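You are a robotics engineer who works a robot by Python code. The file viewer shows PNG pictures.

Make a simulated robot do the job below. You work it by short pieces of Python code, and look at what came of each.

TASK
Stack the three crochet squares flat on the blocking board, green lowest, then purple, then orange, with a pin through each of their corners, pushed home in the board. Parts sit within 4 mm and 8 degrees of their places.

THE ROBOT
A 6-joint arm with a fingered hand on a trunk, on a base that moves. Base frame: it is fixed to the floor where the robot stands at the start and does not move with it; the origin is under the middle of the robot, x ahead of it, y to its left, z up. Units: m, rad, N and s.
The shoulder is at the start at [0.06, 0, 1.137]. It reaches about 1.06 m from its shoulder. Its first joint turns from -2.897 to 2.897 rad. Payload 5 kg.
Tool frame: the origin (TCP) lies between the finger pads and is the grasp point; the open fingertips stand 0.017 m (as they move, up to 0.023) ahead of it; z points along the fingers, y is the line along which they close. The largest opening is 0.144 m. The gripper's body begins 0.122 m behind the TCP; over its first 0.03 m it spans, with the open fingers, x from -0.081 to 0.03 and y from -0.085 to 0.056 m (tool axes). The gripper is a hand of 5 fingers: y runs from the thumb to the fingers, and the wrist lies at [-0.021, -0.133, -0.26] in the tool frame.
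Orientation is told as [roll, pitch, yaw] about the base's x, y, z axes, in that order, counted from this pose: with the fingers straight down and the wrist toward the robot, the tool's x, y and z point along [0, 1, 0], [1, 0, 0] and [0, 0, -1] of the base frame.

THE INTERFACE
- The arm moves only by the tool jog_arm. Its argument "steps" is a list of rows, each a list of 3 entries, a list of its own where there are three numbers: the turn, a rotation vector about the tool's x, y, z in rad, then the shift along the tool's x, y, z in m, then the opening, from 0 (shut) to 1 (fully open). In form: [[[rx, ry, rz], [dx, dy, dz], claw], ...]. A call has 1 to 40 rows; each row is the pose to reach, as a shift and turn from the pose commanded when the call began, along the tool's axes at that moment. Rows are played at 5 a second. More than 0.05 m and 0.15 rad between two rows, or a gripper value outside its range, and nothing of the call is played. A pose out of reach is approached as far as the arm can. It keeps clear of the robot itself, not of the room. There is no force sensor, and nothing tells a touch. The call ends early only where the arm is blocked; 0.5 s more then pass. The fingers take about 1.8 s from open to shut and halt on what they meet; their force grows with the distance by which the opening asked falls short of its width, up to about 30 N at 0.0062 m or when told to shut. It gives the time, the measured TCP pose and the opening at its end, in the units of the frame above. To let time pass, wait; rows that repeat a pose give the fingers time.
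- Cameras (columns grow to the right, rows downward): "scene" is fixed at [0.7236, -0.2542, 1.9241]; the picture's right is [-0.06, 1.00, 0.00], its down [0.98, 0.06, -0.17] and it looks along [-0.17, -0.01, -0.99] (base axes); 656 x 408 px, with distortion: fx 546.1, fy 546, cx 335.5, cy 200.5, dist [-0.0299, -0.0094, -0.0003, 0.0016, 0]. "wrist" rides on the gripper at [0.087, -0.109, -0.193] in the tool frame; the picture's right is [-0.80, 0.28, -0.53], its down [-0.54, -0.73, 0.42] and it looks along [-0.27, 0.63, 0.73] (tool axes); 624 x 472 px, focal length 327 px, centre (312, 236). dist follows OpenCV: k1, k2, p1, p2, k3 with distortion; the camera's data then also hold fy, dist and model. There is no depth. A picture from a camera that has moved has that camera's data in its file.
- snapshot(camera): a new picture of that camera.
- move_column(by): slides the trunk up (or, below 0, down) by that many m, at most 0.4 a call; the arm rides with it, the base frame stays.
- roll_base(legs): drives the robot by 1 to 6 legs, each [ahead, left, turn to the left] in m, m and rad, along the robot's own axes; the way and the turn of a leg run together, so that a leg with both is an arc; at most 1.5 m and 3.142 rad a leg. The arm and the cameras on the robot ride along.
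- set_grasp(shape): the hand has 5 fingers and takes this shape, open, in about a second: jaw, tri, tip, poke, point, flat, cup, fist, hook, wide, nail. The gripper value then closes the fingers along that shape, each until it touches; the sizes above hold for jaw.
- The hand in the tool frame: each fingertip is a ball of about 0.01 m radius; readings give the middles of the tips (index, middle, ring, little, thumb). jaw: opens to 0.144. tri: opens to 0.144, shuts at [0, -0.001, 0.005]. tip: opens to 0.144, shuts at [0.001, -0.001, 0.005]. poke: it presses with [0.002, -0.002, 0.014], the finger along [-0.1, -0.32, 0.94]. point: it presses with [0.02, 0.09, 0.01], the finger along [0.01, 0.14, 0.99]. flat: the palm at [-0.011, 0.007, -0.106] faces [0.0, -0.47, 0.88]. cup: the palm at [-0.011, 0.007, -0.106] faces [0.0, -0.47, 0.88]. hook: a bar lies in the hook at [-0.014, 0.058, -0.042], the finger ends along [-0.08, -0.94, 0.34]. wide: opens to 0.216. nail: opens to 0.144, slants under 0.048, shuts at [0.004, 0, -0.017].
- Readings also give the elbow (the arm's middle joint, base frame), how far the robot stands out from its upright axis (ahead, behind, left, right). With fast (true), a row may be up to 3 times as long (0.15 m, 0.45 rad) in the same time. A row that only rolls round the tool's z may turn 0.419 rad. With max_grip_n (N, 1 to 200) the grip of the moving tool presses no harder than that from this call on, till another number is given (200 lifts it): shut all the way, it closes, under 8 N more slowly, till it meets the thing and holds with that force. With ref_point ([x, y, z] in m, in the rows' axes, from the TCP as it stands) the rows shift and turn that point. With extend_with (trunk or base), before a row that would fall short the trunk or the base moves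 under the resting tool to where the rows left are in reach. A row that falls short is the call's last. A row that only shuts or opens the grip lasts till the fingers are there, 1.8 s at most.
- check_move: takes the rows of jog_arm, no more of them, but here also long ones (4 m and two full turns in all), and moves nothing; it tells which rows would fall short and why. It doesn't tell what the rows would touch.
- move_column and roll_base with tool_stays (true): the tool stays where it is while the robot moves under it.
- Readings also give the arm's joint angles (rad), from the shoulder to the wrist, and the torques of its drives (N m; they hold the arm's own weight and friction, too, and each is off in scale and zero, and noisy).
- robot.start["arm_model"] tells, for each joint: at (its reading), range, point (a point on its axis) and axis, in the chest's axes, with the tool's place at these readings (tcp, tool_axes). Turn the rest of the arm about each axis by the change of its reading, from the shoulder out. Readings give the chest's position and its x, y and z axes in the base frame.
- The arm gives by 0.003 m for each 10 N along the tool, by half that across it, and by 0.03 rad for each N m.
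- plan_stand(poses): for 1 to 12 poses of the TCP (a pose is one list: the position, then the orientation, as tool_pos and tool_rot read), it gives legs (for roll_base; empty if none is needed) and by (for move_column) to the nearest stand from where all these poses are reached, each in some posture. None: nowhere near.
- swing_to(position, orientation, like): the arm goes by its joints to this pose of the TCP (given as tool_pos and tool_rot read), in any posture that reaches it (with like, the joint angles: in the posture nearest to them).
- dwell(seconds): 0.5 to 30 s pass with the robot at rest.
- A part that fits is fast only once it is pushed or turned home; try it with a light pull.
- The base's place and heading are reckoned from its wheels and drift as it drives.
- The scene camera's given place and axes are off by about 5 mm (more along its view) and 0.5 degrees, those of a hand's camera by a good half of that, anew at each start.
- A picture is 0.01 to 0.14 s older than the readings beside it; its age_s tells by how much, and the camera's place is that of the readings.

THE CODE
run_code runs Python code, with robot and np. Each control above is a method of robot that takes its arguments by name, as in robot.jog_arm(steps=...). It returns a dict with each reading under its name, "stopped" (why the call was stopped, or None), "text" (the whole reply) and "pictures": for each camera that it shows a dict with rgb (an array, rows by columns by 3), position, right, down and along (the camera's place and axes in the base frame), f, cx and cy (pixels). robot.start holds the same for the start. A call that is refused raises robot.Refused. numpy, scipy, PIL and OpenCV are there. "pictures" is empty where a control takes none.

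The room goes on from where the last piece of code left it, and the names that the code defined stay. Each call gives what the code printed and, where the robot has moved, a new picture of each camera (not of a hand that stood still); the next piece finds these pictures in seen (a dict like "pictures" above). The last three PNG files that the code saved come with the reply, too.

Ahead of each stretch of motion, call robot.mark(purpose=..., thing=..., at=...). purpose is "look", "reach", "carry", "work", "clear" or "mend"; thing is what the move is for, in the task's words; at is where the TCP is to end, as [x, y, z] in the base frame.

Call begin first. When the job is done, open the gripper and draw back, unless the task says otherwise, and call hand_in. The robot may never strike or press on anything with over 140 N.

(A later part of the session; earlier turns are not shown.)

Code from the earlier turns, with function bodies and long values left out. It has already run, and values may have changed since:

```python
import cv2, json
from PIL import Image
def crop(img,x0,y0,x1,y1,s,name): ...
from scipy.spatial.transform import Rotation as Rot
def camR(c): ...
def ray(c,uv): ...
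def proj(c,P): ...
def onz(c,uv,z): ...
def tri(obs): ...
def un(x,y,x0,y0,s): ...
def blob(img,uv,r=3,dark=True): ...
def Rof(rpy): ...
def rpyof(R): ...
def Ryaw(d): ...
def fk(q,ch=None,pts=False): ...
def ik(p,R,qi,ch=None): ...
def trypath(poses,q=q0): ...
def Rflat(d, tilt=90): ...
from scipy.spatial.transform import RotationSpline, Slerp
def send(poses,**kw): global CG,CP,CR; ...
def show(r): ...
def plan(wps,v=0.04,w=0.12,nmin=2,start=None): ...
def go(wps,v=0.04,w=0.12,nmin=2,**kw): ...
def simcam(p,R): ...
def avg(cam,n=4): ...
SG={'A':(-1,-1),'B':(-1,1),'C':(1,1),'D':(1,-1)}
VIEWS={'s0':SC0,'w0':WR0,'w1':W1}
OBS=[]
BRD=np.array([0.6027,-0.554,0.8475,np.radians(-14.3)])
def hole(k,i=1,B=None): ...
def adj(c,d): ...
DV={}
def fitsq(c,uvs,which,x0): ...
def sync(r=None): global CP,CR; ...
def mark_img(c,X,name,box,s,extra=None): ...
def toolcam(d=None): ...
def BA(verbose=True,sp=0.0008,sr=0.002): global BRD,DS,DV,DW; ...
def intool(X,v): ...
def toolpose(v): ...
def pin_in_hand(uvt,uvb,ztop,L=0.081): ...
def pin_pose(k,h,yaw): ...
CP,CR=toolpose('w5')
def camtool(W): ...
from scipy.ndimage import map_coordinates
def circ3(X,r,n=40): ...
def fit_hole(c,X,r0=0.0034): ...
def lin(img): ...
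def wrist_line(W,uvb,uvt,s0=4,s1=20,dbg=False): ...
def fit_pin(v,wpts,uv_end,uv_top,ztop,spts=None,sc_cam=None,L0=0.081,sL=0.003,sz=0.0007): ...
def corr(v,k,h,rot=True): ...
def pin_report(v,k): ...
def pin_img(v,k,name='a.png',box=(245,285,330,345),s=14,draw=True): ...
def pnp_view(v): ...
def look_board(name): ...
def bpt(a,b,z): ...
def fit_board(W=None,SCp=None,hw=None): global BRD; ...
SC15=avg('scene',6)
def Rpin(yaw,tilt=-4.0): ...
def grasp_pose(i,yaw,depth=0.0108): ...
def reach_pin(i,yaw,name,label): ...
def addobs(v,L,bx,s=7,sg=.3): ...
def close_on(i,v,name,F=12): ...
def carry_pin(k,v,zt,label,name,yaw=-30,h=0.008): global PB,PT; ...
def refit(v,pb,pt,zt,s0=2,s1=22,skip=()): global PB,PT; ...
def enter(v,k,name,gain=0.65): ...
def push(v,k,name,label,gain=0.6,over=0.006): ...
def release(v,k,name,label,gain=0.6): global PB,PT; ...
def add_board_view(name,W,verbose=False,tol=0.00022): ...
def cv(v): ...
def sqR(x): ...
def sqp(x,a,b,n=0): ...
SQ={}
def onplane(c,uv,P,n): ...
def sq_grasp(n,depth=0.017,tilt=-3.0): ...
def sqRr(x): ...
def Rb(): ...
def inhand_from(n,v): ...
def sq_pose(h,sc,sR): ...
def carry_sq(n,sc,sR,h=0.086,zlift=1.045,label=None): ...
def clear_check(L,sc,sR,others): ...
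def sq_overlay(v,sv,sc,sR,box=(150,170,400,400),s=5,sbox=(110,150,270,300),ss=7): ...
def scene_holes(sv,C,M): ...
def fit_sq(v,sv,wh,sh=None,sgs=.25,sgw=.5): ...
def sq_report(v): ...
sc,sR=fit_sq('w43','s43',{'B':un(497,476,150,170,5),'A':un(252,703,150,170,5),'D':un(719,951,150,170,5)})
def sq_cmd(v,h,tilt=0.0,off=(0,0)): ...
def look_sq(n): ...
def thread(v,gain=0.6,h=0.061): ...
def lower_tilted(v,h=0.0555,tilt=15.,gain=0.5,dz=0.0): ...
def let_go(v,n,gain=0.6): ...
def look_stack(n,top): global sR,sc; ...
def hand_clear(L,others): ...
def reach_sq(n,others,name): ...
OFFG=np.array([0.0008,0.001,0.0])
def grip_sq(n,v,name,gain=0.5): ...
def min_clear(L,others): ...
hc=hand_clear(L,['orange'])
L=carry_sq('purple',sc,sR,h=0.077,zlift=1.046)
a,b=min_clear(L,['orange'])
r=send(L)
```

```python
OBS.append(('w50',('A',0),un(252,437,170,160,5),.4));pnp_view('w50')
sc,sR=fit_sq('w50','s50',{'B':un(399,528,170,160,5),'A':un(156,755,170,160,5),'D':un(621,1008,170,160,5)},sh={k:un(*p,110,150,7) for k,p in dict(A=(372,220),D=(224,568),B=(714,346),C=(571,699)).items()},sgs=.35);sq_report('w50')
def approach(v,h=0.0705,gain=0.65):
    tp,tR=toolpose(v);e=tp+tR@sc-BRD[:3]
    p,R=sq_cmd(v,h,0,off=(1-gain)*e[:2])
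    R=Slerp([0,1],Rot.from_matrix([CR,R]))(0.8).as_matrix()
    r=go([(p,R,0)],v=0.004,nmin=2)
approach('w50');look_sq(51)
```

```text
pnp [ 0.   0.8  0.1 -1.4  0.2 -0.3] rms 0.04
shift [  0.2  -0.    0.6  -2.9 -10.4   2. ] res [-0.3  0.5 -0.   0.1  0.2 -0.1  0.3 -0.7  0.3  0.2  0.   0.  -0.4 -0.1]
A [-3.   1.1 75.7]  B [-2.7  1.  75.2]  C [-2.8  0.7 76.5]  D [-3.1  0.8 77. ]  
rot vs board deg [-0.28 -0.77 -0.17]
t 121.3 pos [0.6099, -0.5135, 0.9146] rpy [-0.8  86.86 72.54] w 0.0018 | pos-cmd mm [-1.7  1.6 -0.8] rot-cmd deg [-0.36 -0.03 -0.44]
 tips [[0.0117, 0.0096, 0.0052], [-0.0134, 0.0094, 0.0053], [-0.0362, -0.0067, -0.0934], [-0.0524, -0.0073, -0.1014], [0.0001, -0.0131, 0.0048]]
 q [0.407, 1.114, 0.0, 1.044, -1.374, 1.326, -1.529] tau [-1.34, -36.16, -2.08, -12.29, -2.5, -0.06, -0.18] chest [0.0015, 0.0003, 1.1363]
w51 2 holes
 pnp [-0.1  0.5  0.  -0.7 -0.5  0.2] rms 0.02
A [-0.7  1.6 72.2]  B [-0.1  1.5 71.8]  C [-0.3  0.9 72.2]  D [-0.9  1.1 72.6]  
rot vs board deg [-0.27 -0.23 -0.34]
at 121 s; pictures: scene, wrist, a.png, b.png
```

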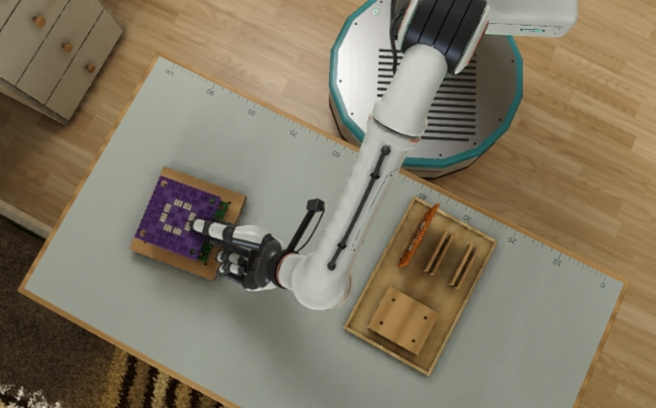

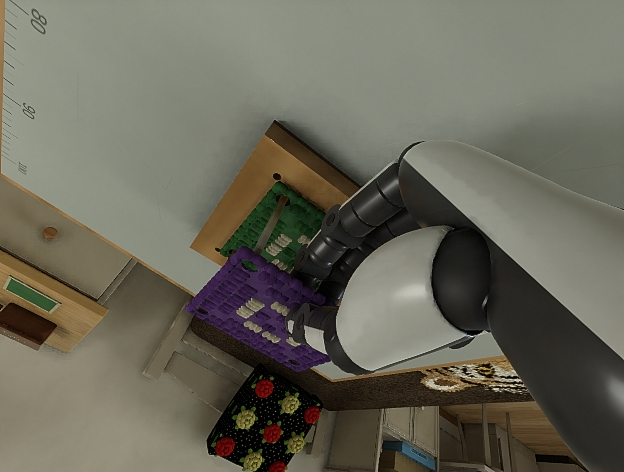

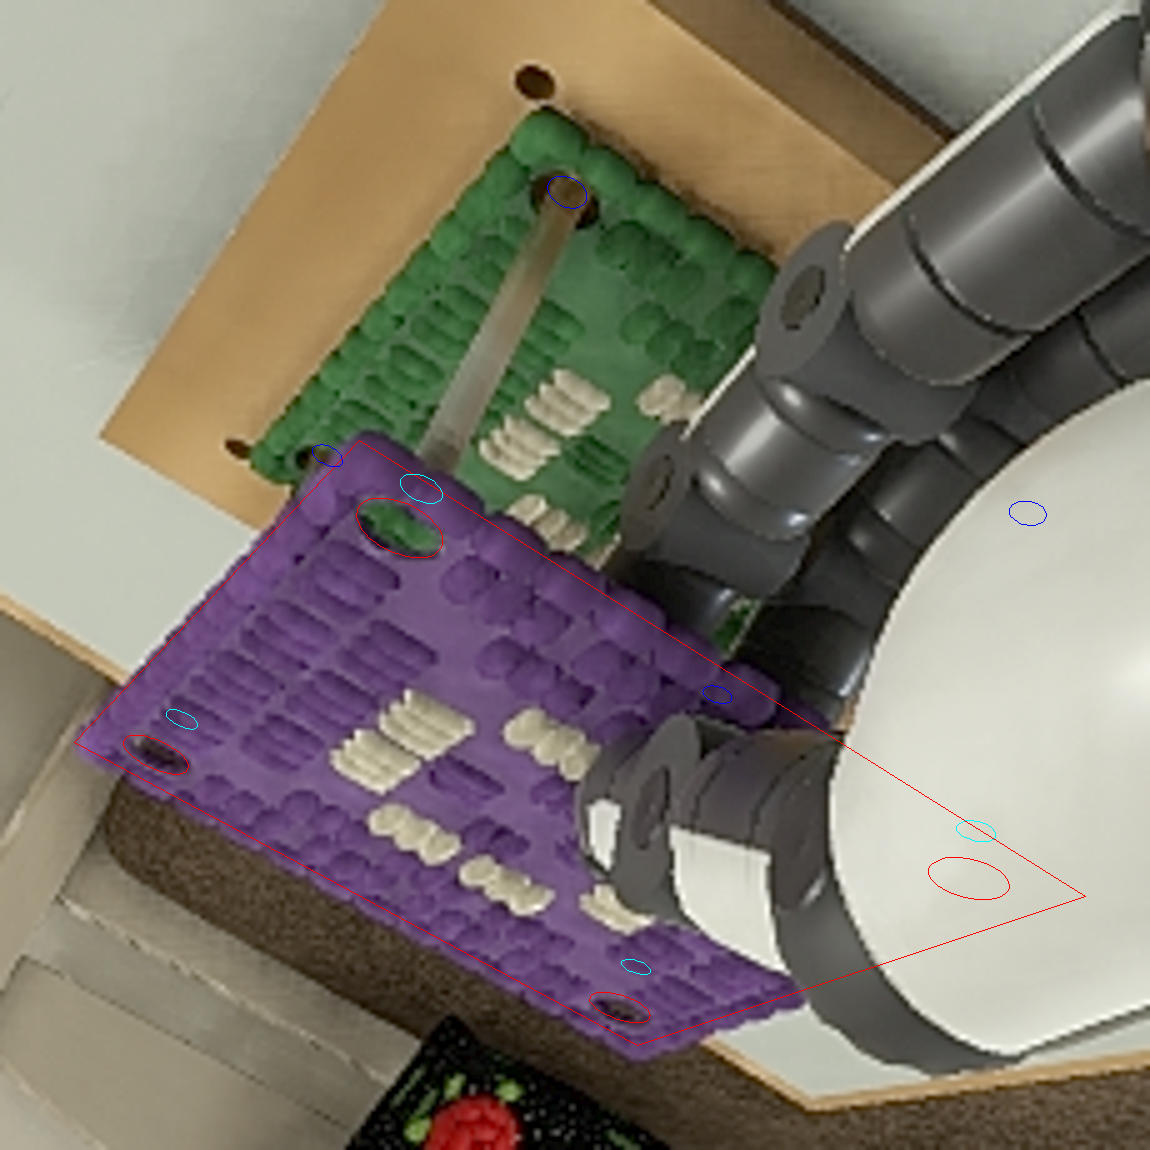

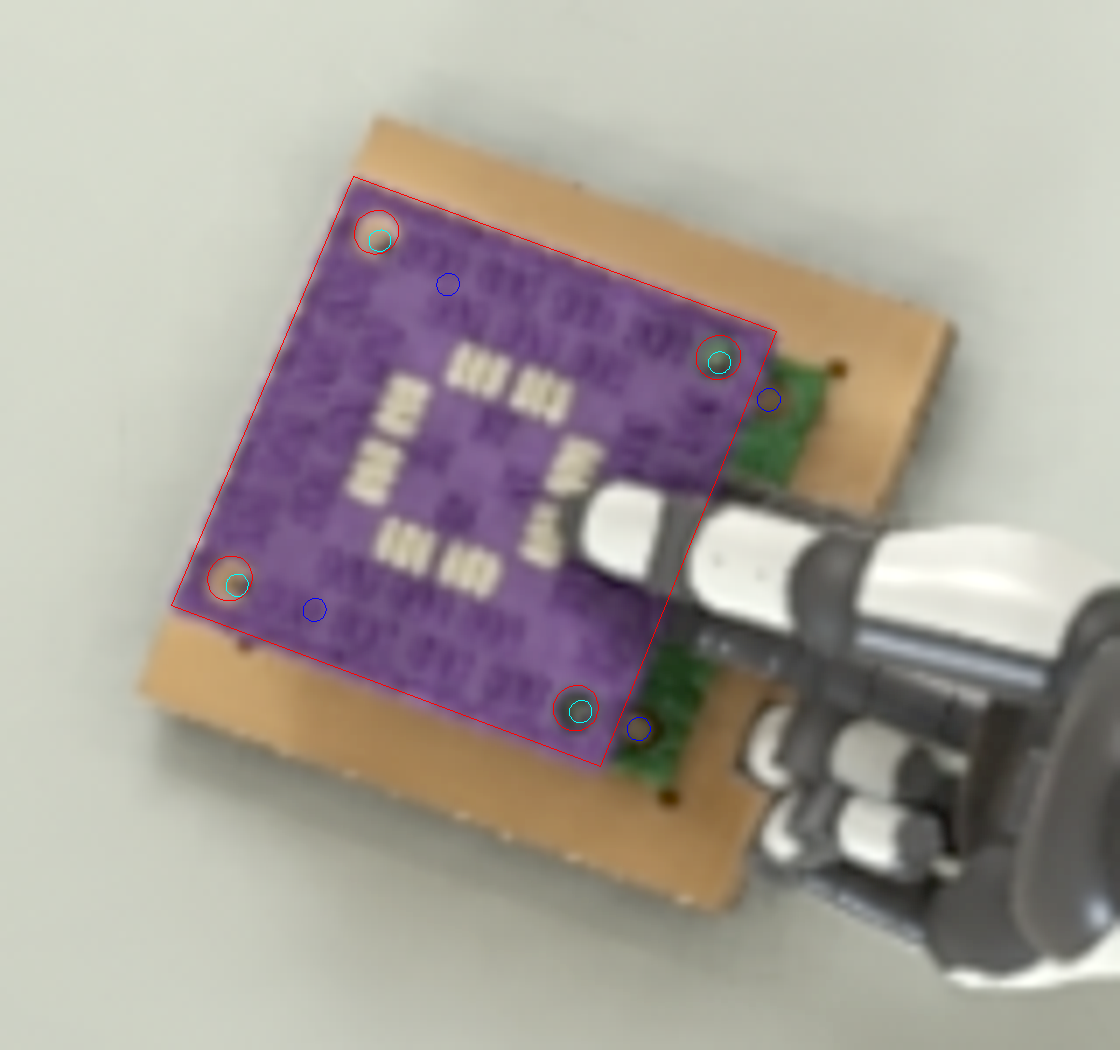

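```python
def thread2(v,gain=0.6):
    tp,tR=toolpose(v);e=tp+tR@sc-BRD[:3];L=[]
    for h,t in ((min(e[2]-.001,.0705),0),(.0675,.5),(.065,1.8),(.063,3.5)):
        p,R=sq_cmd(v,h,t,off=(1-gain)*e[:2]);L.append((p,R,0))
    r=send(L);show(r)
thread2('w51');look_sq(52)
```

```text
t 122.5 pos [0.6116, -0.5137, 0.9055] rpy [-1.15 82.96 72.77] w 0.0018 | pos-cmd mm [ 0.   2.1 -0.7] rot-cmd deg [-0.31 -0.32 -0.24]
 tips [[0.0117, 0.0096, 0.0052], [-0.0134, 0.0094, 0.0053], [-0.0362, -0.0067, -0.0934], [-0.0524, -0.0073, -0.1014], [0.0001, -0.0131, 0.0048]]
 q [0.422, 1.101, 0.0, 1.044, -1.29, 1.279, -1.569] tau [-1.54, -36.17, -1.63, -12.68, -2.32, -0.27, -0.17] chest [0.0014, 0.0003, 1.1363]
w52 1 holes
 pnp [-0.2  1.6  0.2 -1.9 -0.2 -0.3] rms 0.01
A [ 1.7 -0.2 57.6]  B [ 1.1 -0.2 63.8]  C [ 1.2  0.3 64.4]  D [ 1.8  0.3 58.2]  
rot vs board deg [ 3.53 -0.33  0.29]
at 123 s; pictures: scene, wrist, a.png, b.png
```

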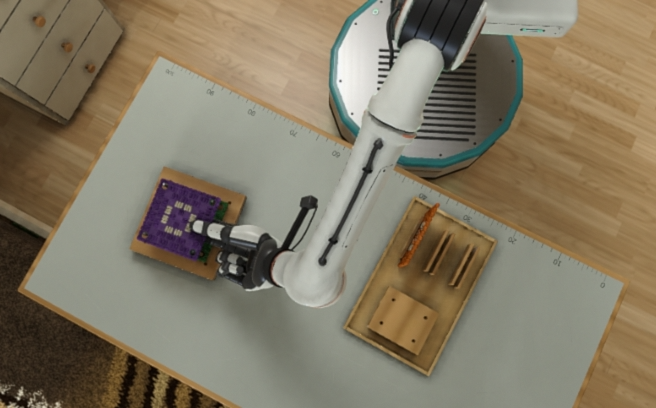

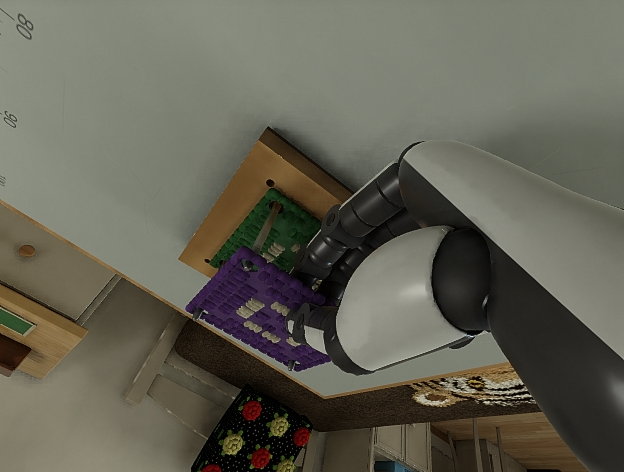

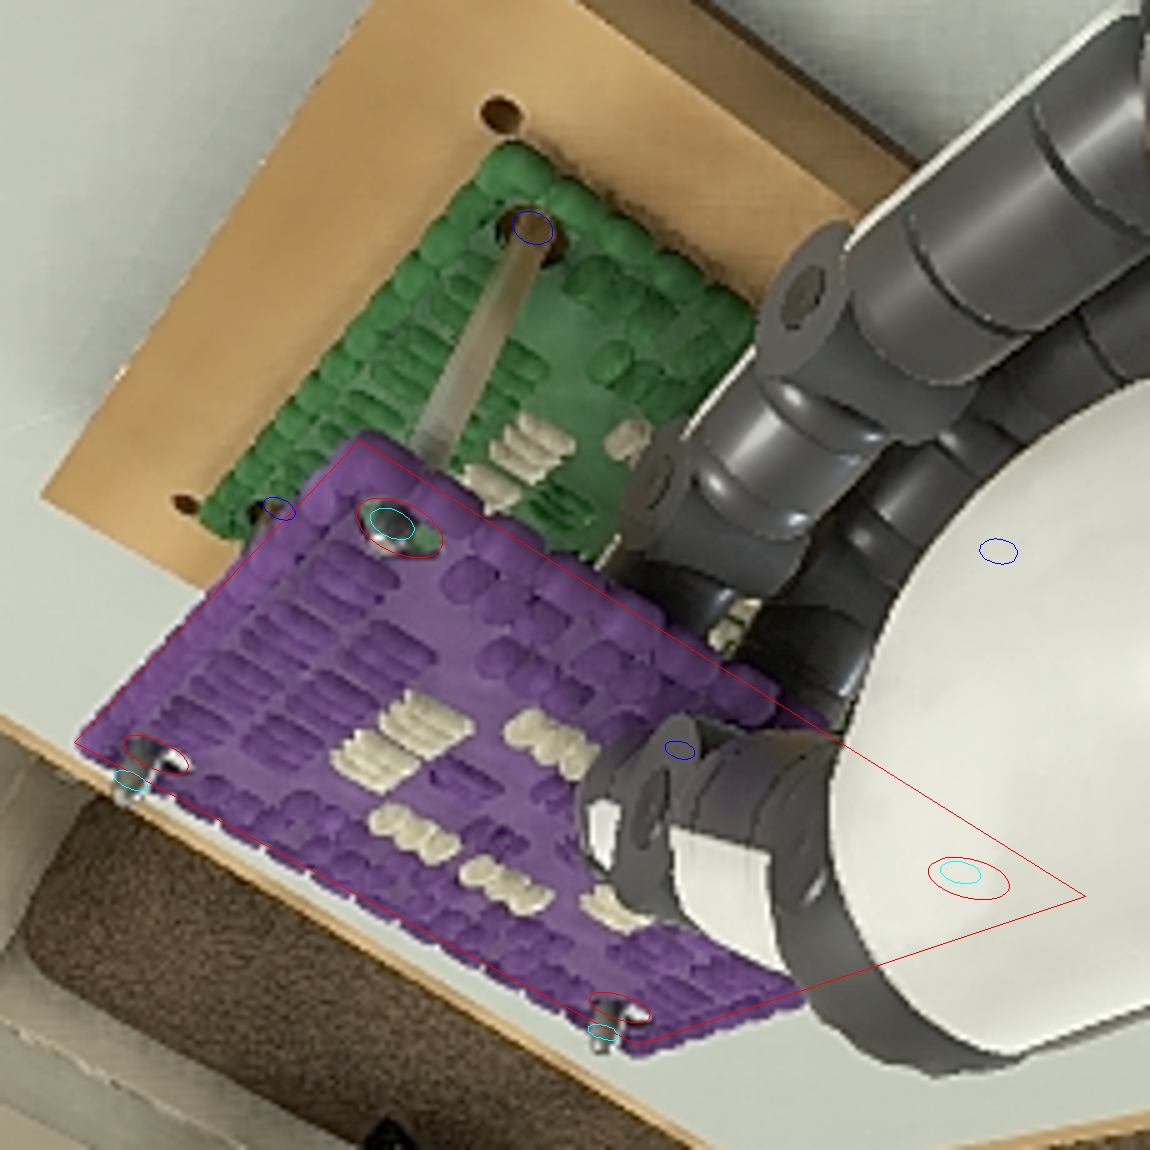

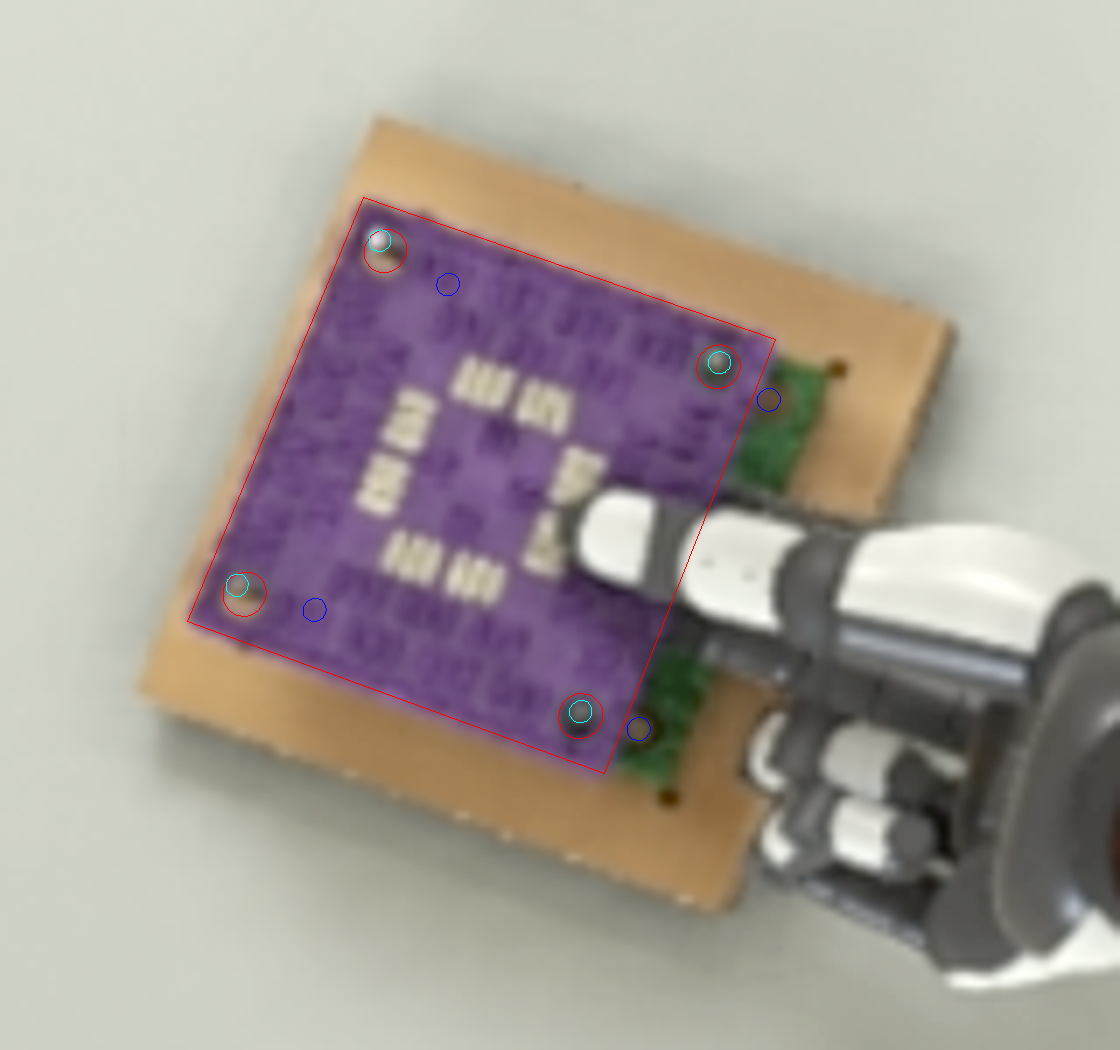

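```python
def lower2(v,h=0.0552,tilt=15.,gain=0.2):
    tp,tR=toolpose(v);M=tR@sR;C=tp+tR@sc;e=C-BRD[:3];h0=(C+M@[0,.05,0])[2]-BRD[2];t0=np.degrees(np.arcsin(M[2,1]));L=[]
    for s in (0.18,0.5,0.82,1.0):
        p,R=sq_cmd(v,h0+(h-h0)*s**1.3,t0+(tilt-t0)*s,off=(1-gain)*e[:2]);L.append((p,R,0))
    r=send(L);show(r)
lower2('w52');look_sq(53)
```

```text
t 123.8 pos [0.6111, -0.5168, 0.8979] rpy [ 1.26 71.39 75.34] w 0.0018 | pos-cmd mm [-0.   0.5  1.2] rot-cmd deg [-0.13 -0.03  0.18]
 tips [[0.0117, 0.0096, 0.0052], [-0.0134, 0.0094, 0.0053], [-0.0362, -0.0067, -0.0934], [-0.0524, -0.0073, -0.1014], [0.0001, -0.0131, 0.0048]]
 q [0.478, 1.07, 0.0, 1.007, -1.035, 1.239, -1.768] tau [-1.72, -36.42, -1.43, -12.71, -1.92, -0.57, -0.2] chest [0.0014, 0.0003, 1.1363]
w53 2 holes
 pnp [ 0.4 -0.4 -0.2  0.5 -0.3  1.2] rms 0.05
A [ 2.1 -0.1 29.7]  B [ 0.6 -3.3 55.9]  C [ 0.8 -2.6 55.3]  D [ 2.3  0.6 29.1]  
rot vs board deg [15.17  0.37  0.34]
at 124 s; pictures: scene, wrist, a.png, b.png
```

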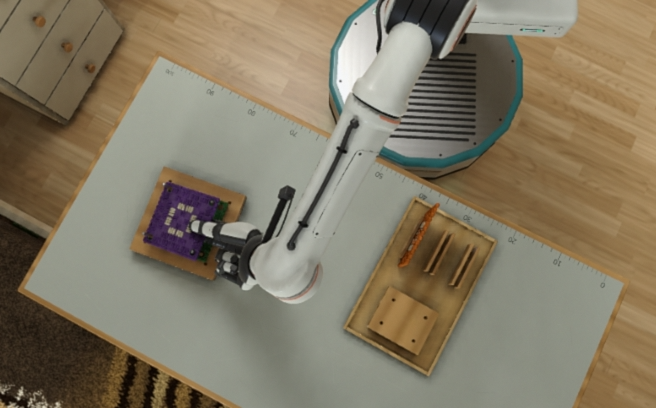

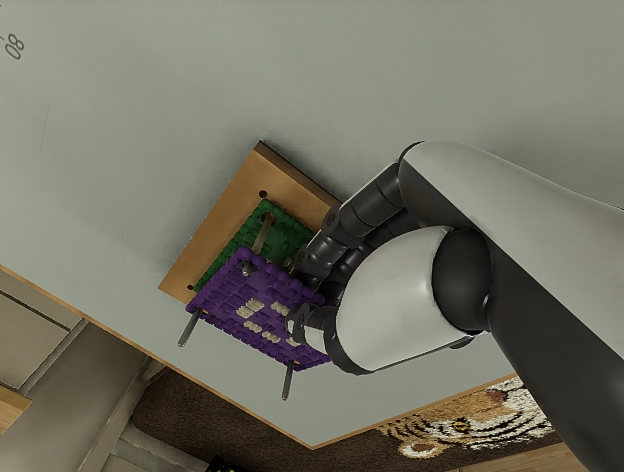

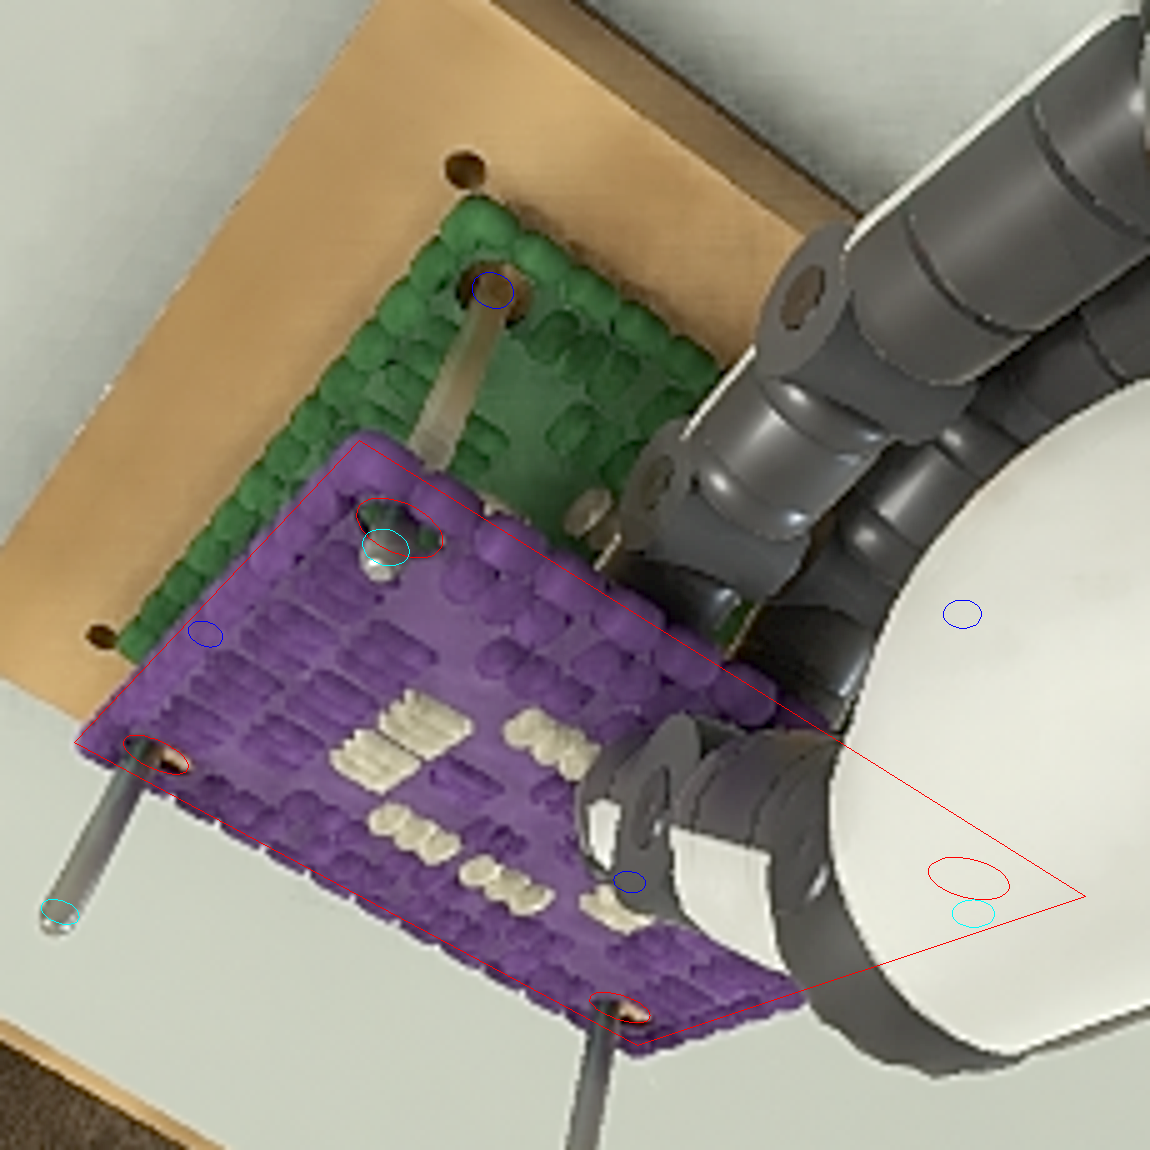

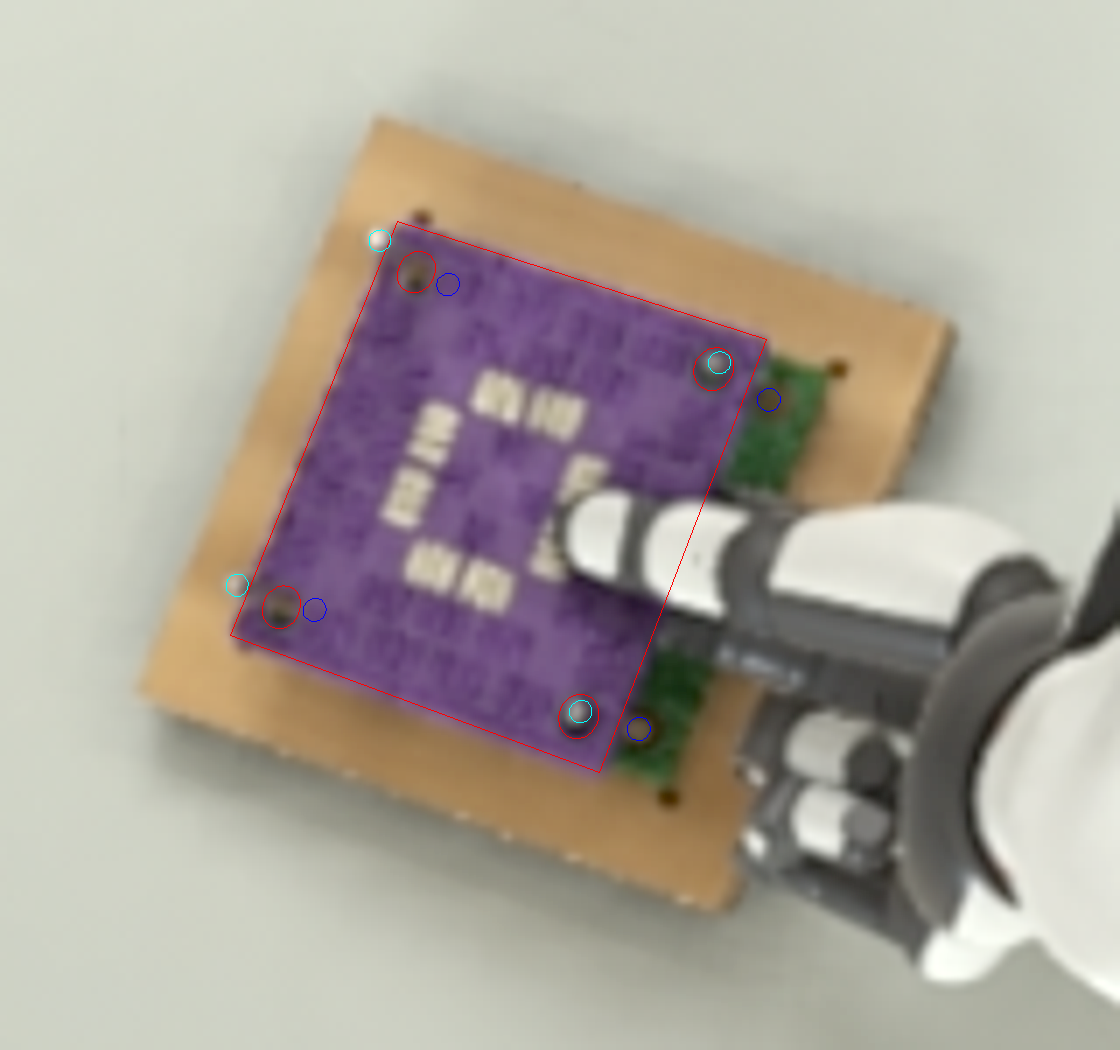

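```python
let_go('w53','purple');look_stack(54,0.009)
```

```text
t 126.3 pos [0.6256, -0.4652, 0.8999] rpy [ 1.09 71.45 75.06] w 0.0202 | pos-cmd mm [ 0.9  3.4 -1.8] rot-cmd deg [-0.2  -0.07  0.06]
 tips [[0.0119, 0.0205, 0.0054], [-0.0116, 0.0209, 0.0061], [-0.0365, -0.0097, -0.0792], [-0.0513, -0.0127, -0.0878], [-0.0004, -0.0221, 0.0043]]
 q [0.407, 1.031, 0.0, 1.07, -1.045, 1.264, -1.7] tau [-0.88, -34.68, -1.8, -12.55, -1.84, -0.16, -0.27] chest [0.0014, 0.0005, 1.1363]
w54 1 holes
 pnp [-0.3  0.3 -0.1 -0.6 -0.5 -0.1] rms 0.00
at 126 s; pictures: scene, wrist, a.png, b.png
```

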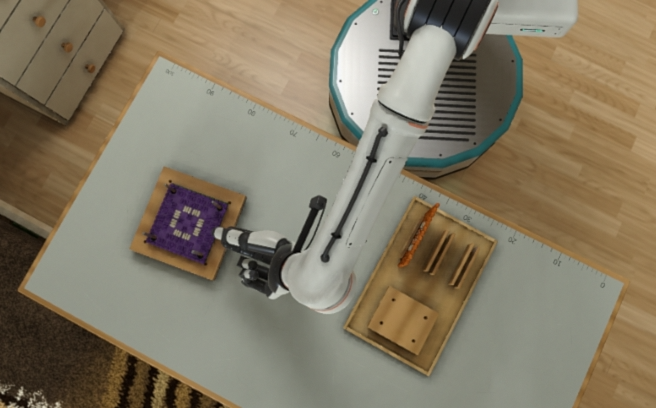

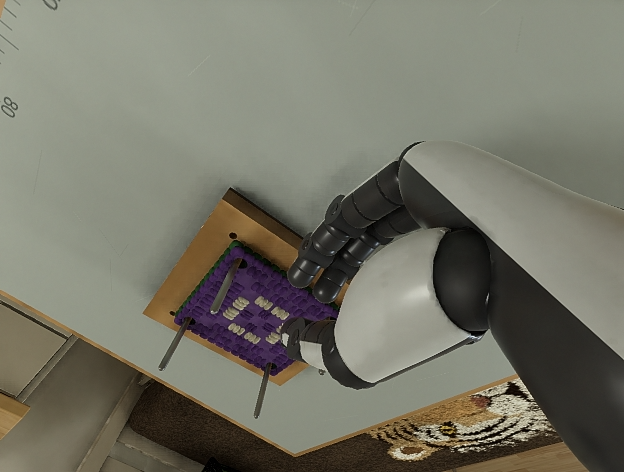

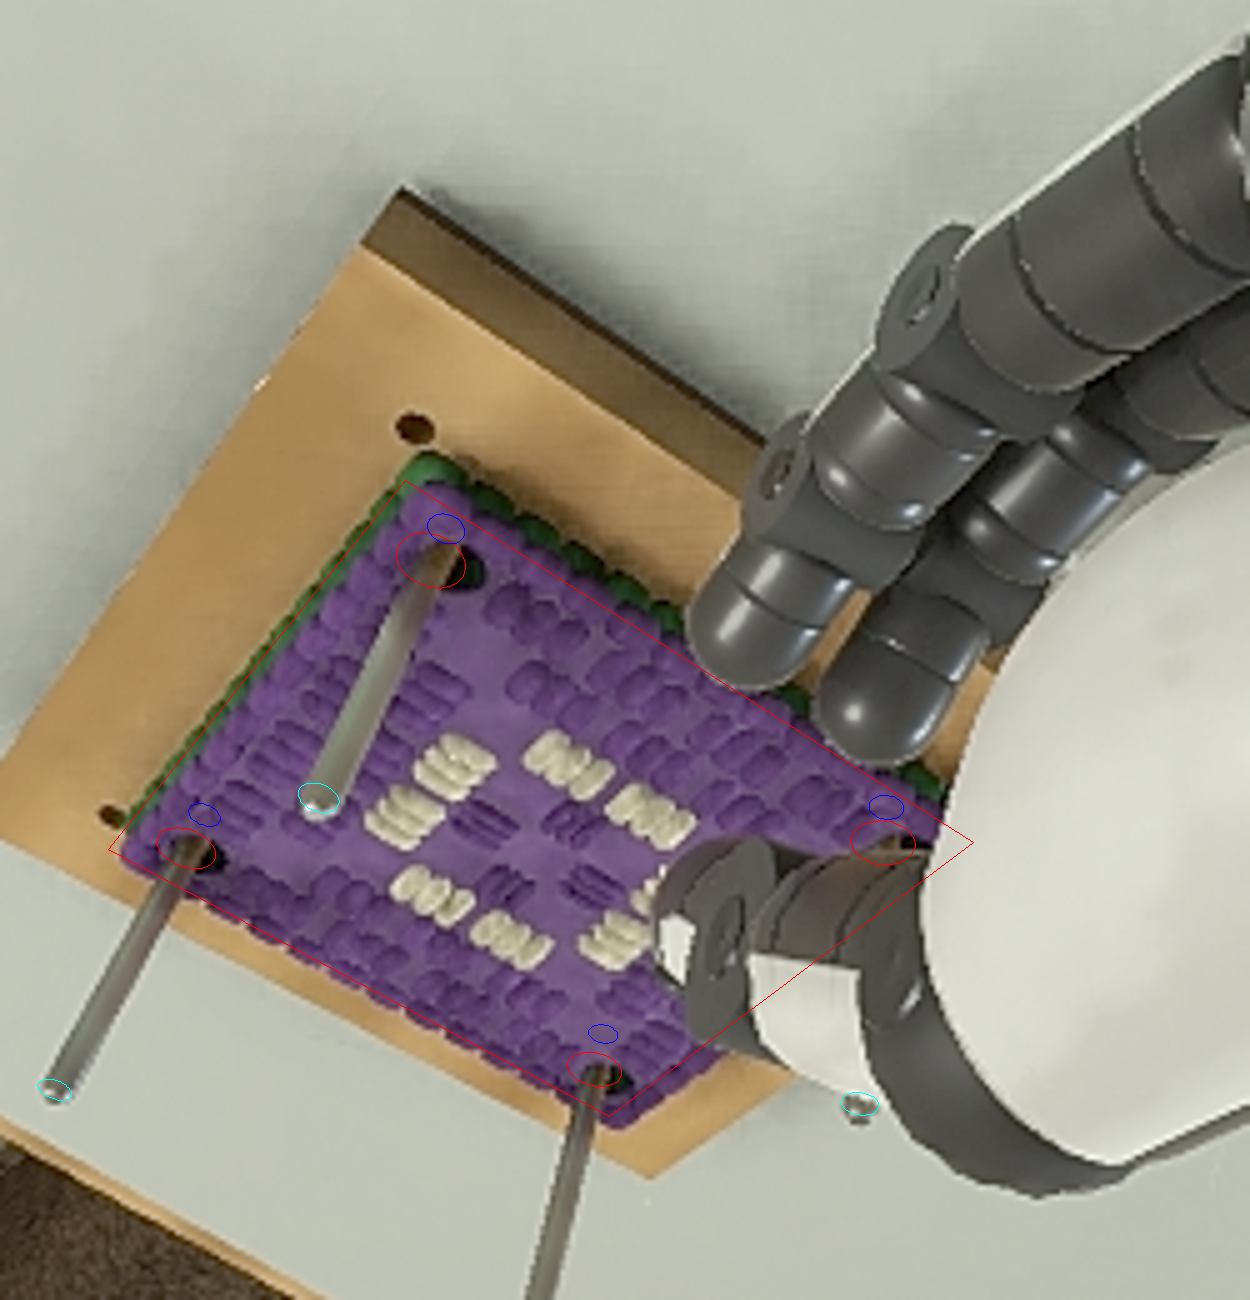

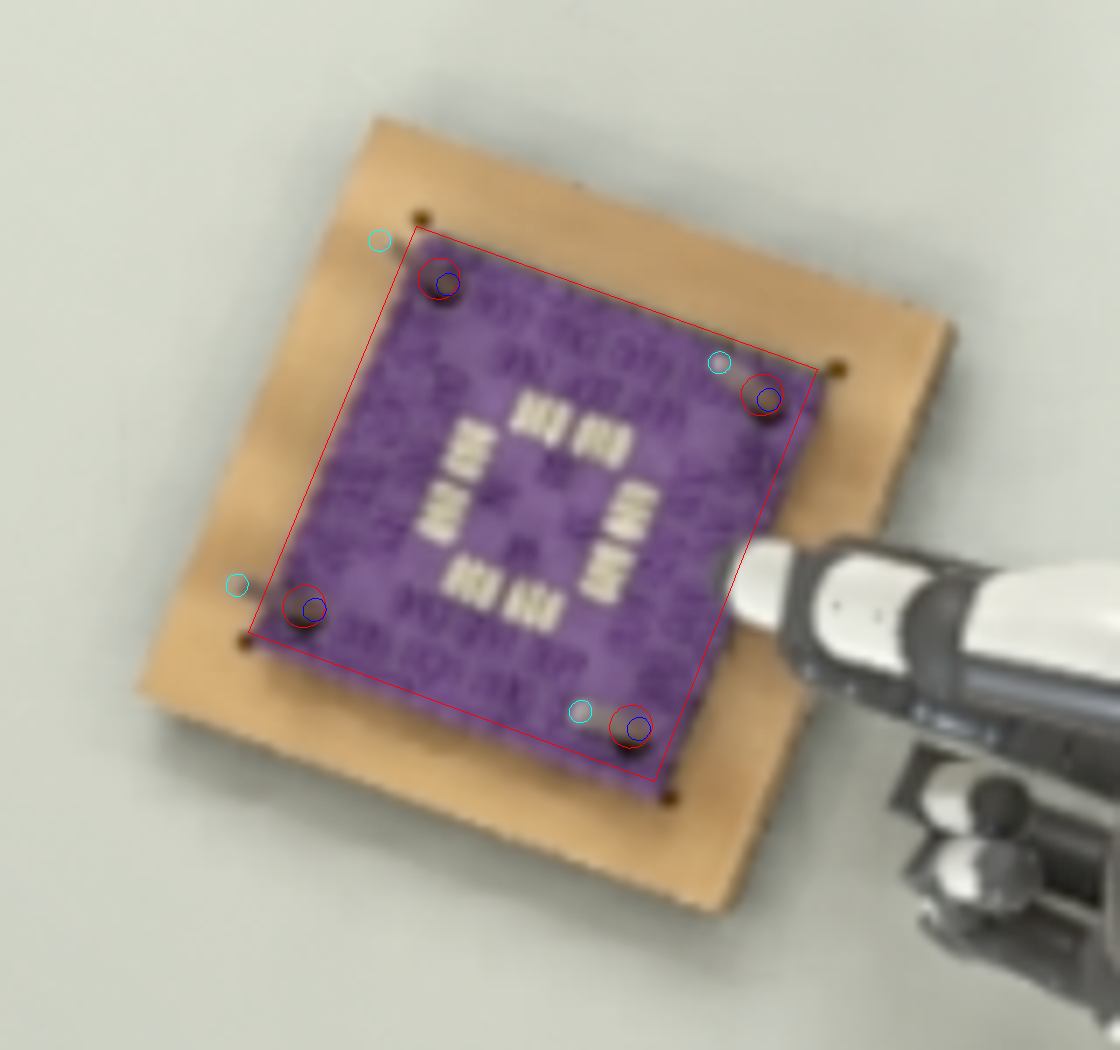

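```python
def white_pose(sv,z):
    "centre and turn of a lying square from its ring of pale stitches, against the board's centre"
    c=cv(sv);u=np.linspace(-.04,.04,161);A,B=np.meshgrid(u,u);P=BRD[:3]+np.c_[A.ravel(),B.ravel(),0*A.ravel()+z]@Rb().T
    uv=proj(c,P);g=c['rgb'].astype(float).min(2);I=map_coordinates(g,[uv[:,1],uv[:,0]],order=1).reshape(A.shape)
    w=np.clip((I-np.median(I))/(np.percentile(I,97)-np.median(I))-.35,0,.3)
    cs=[]
    for m in ((A>.012)&(np.abs(B)<A-.003),(B>.012)&(np.abs(A)<B-.003),(-A>.012)&(np.abs(B)<-A-.003),(-B>.012)&(np.abs(A)<-B-.003)):
        m=m&(np.maximum(np.abs(A),np.abs(B))<.036);cs.append([(w*m*A).sum()/(w*m).sum(),(w*m*B).sum()/(w*m).sum()])
    cs=np.array(cs);cx=(cs[0,0]+cs[2,0])/2;cy=(cs[1,1]+cs[3,1])/2
    ang=np.degrees((np.arctan2(*(cs[0]-cs[2])[::-1])+np.arctan2(*(cs[1]-cs[3])[::-1])-np.pi/2)/2)
    print(sv,'offset in board axes mm %.1f %.1f  |%.1f|  turn %.1f deg'%(cx*1e3,cy*1e3,np.hypot(cx,cy)*1e3,ang),(cs*1e3).round(1).tolist())
white_pose('s47',0.005);white_pose('s54',0.011)
c=cv('s54');print([(np.round((onz(c,blob(c['rgb'],proj(c,hole(k,0))[0],2),BRD[2])[0]-hole(k,0))*1e3,1)) for k in 'AB'])
# thickness from the wrist view: height at which the pale stitches agree with the scene view
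for v,px in (('w47',[(563,716),(644,765),(432,850),(511,892)]),('w54',[(568,763),(650,815),(432,896),(511,940)])):
    for z in ((.004,.005,.006) if v=='w47' else (.009,.011,.013)):
        X=onz(cv(v),[un(*p,150,150,5) for p in px],BRD[2]+z);print(v,z,(((X.mean(0)-BRD[:3])@Rb())*1e3).round(1))
```

```text
s47 offset in board axes mm -0.1 2.3  |2.3|  turn 0.3 deg [[24.8, 2.2], [-0.5, 27.4], [-24.9, 2.1], [0.1, -22.8]]
s54 offset in board axes mm 2.5 2.5  |3.5|  turn -0.5 deg [[27.6, 2.3], [2.8, 27.4], [-22.7, 1.6], [1.1, -22.5]]
[array([ 0.6,  0.9, -0. ]), array([ 1.9, -2.1, -0. ])]
w47 0.004 [0.  1.5 4. ]
w47 0.005 [-0.4  2.6  5. ]
w47 0.006 [-0.8  3.7  6. ]
w54 0.009 [ 3.8 -0.4  9. ]
w54 0.011 [ 2.9  1.9 11. ]
w54 0.013 [ 2.   4.2 13. ]
at 126 s; pictures: none, as the robot has not moved
```

```python
def board_edges(sv):
    "positions of the board's far/left edges in board axes from colour edges in the scene picture"
    c=cv(sv);g=c['rgb'].astype(float);g=g[:,:,0]-g[:,:,2];out={}
    for nm,ax,sg,span in (('-a',0,-1,(-.07,.07)),('+a',0,1,(-.07,.03)),('-b',1,-1,(-.07,.07)),('+b',1,1,(-.08,-.04))):
        t=np.linspace(.083,.097,57);es=[]
        for s_ in np.linspace(*span,25):
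            Q=np.zeros((57,3));Q[:,ax]=sg*t;Q[:,1-ax]=s_;uv=proj(c,BRD[:3]+Q@Rb().T);I=map_coordinates(g,[uv[:,1],uv[:,0]],order=1)
            G=np.clip(-np.gradient(I),0,None);G=np.clip(G-.3*G.max(),0,None);es.append((G*t).sum()/G.sum())
        out[nm]=round(np.median(es)*1e3,2)
    print(sv,out)
VIEWS['s15']=SC15
for sv in ('s15','s47','s54'): board_edges(sv)
def rectify(v,z,half=.075,px=8000,ctr=(0,0)):
    c=cv(v);n=int(2*half*px);u=(np.arange(n)+.5)/px-half;A,B=np.meshgrid(u+ctr[0],-u+ctr[1]);uv=proj(c,BRD[:3]+np.c_[A.ravel(),B.ravel(),0*A.ravel()+z]@Rb().T)
    im=cv2.remap(c['rgb'],uv[:,0].reshape(n,n).astype(np.float32),uv[:,1].reshape(n,n).astype(np.float32),cv2.INTER_CUBIC)
    im=(255*np.clip(im/200.,0,1)**.6).astype(np.uint8)
    f=lambda a,b:(int((a-ctr[0]+half)*px),int((half-b+ctr[1])*px))
    for a,b in SG.values(): cv2.circle(im,f(a*.05,b*.05),int(.006*px),(255,0,0),1);cv2.circle(im,f(a*.05,b*.05),int(.003*px),(0,255,255),1)
    cv2.rectangle(im,f(-.062,.062),f(.062,-.062),(255,0,0),1)
    return im
Image.fromarray(rectify('w54',.010)).save('a.png');Image.fromarray(rectify('s54',.010)).save('b.png');Image.fromarray(rectify('w47',.004)).save('c.png')
```

```text
s15 {'-a': np.float64(89.33), '+a': np.float64(90.14), '-b': np.float64(89.49), '+b': np.float64(91.91)}
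s47 {'-a': np.float64(89.58), '+a': np.float64(90.21), '-b': np.float64(89.57), '+b': np.float64(91.46)}
s54 {'-a': np.float64(89.6), '+a': np.float64(90.19), '-b': np.float64(89.55), '+b': np.float64(91.53)}
at 126 s; pictures: a.png, b.png, c.png
```

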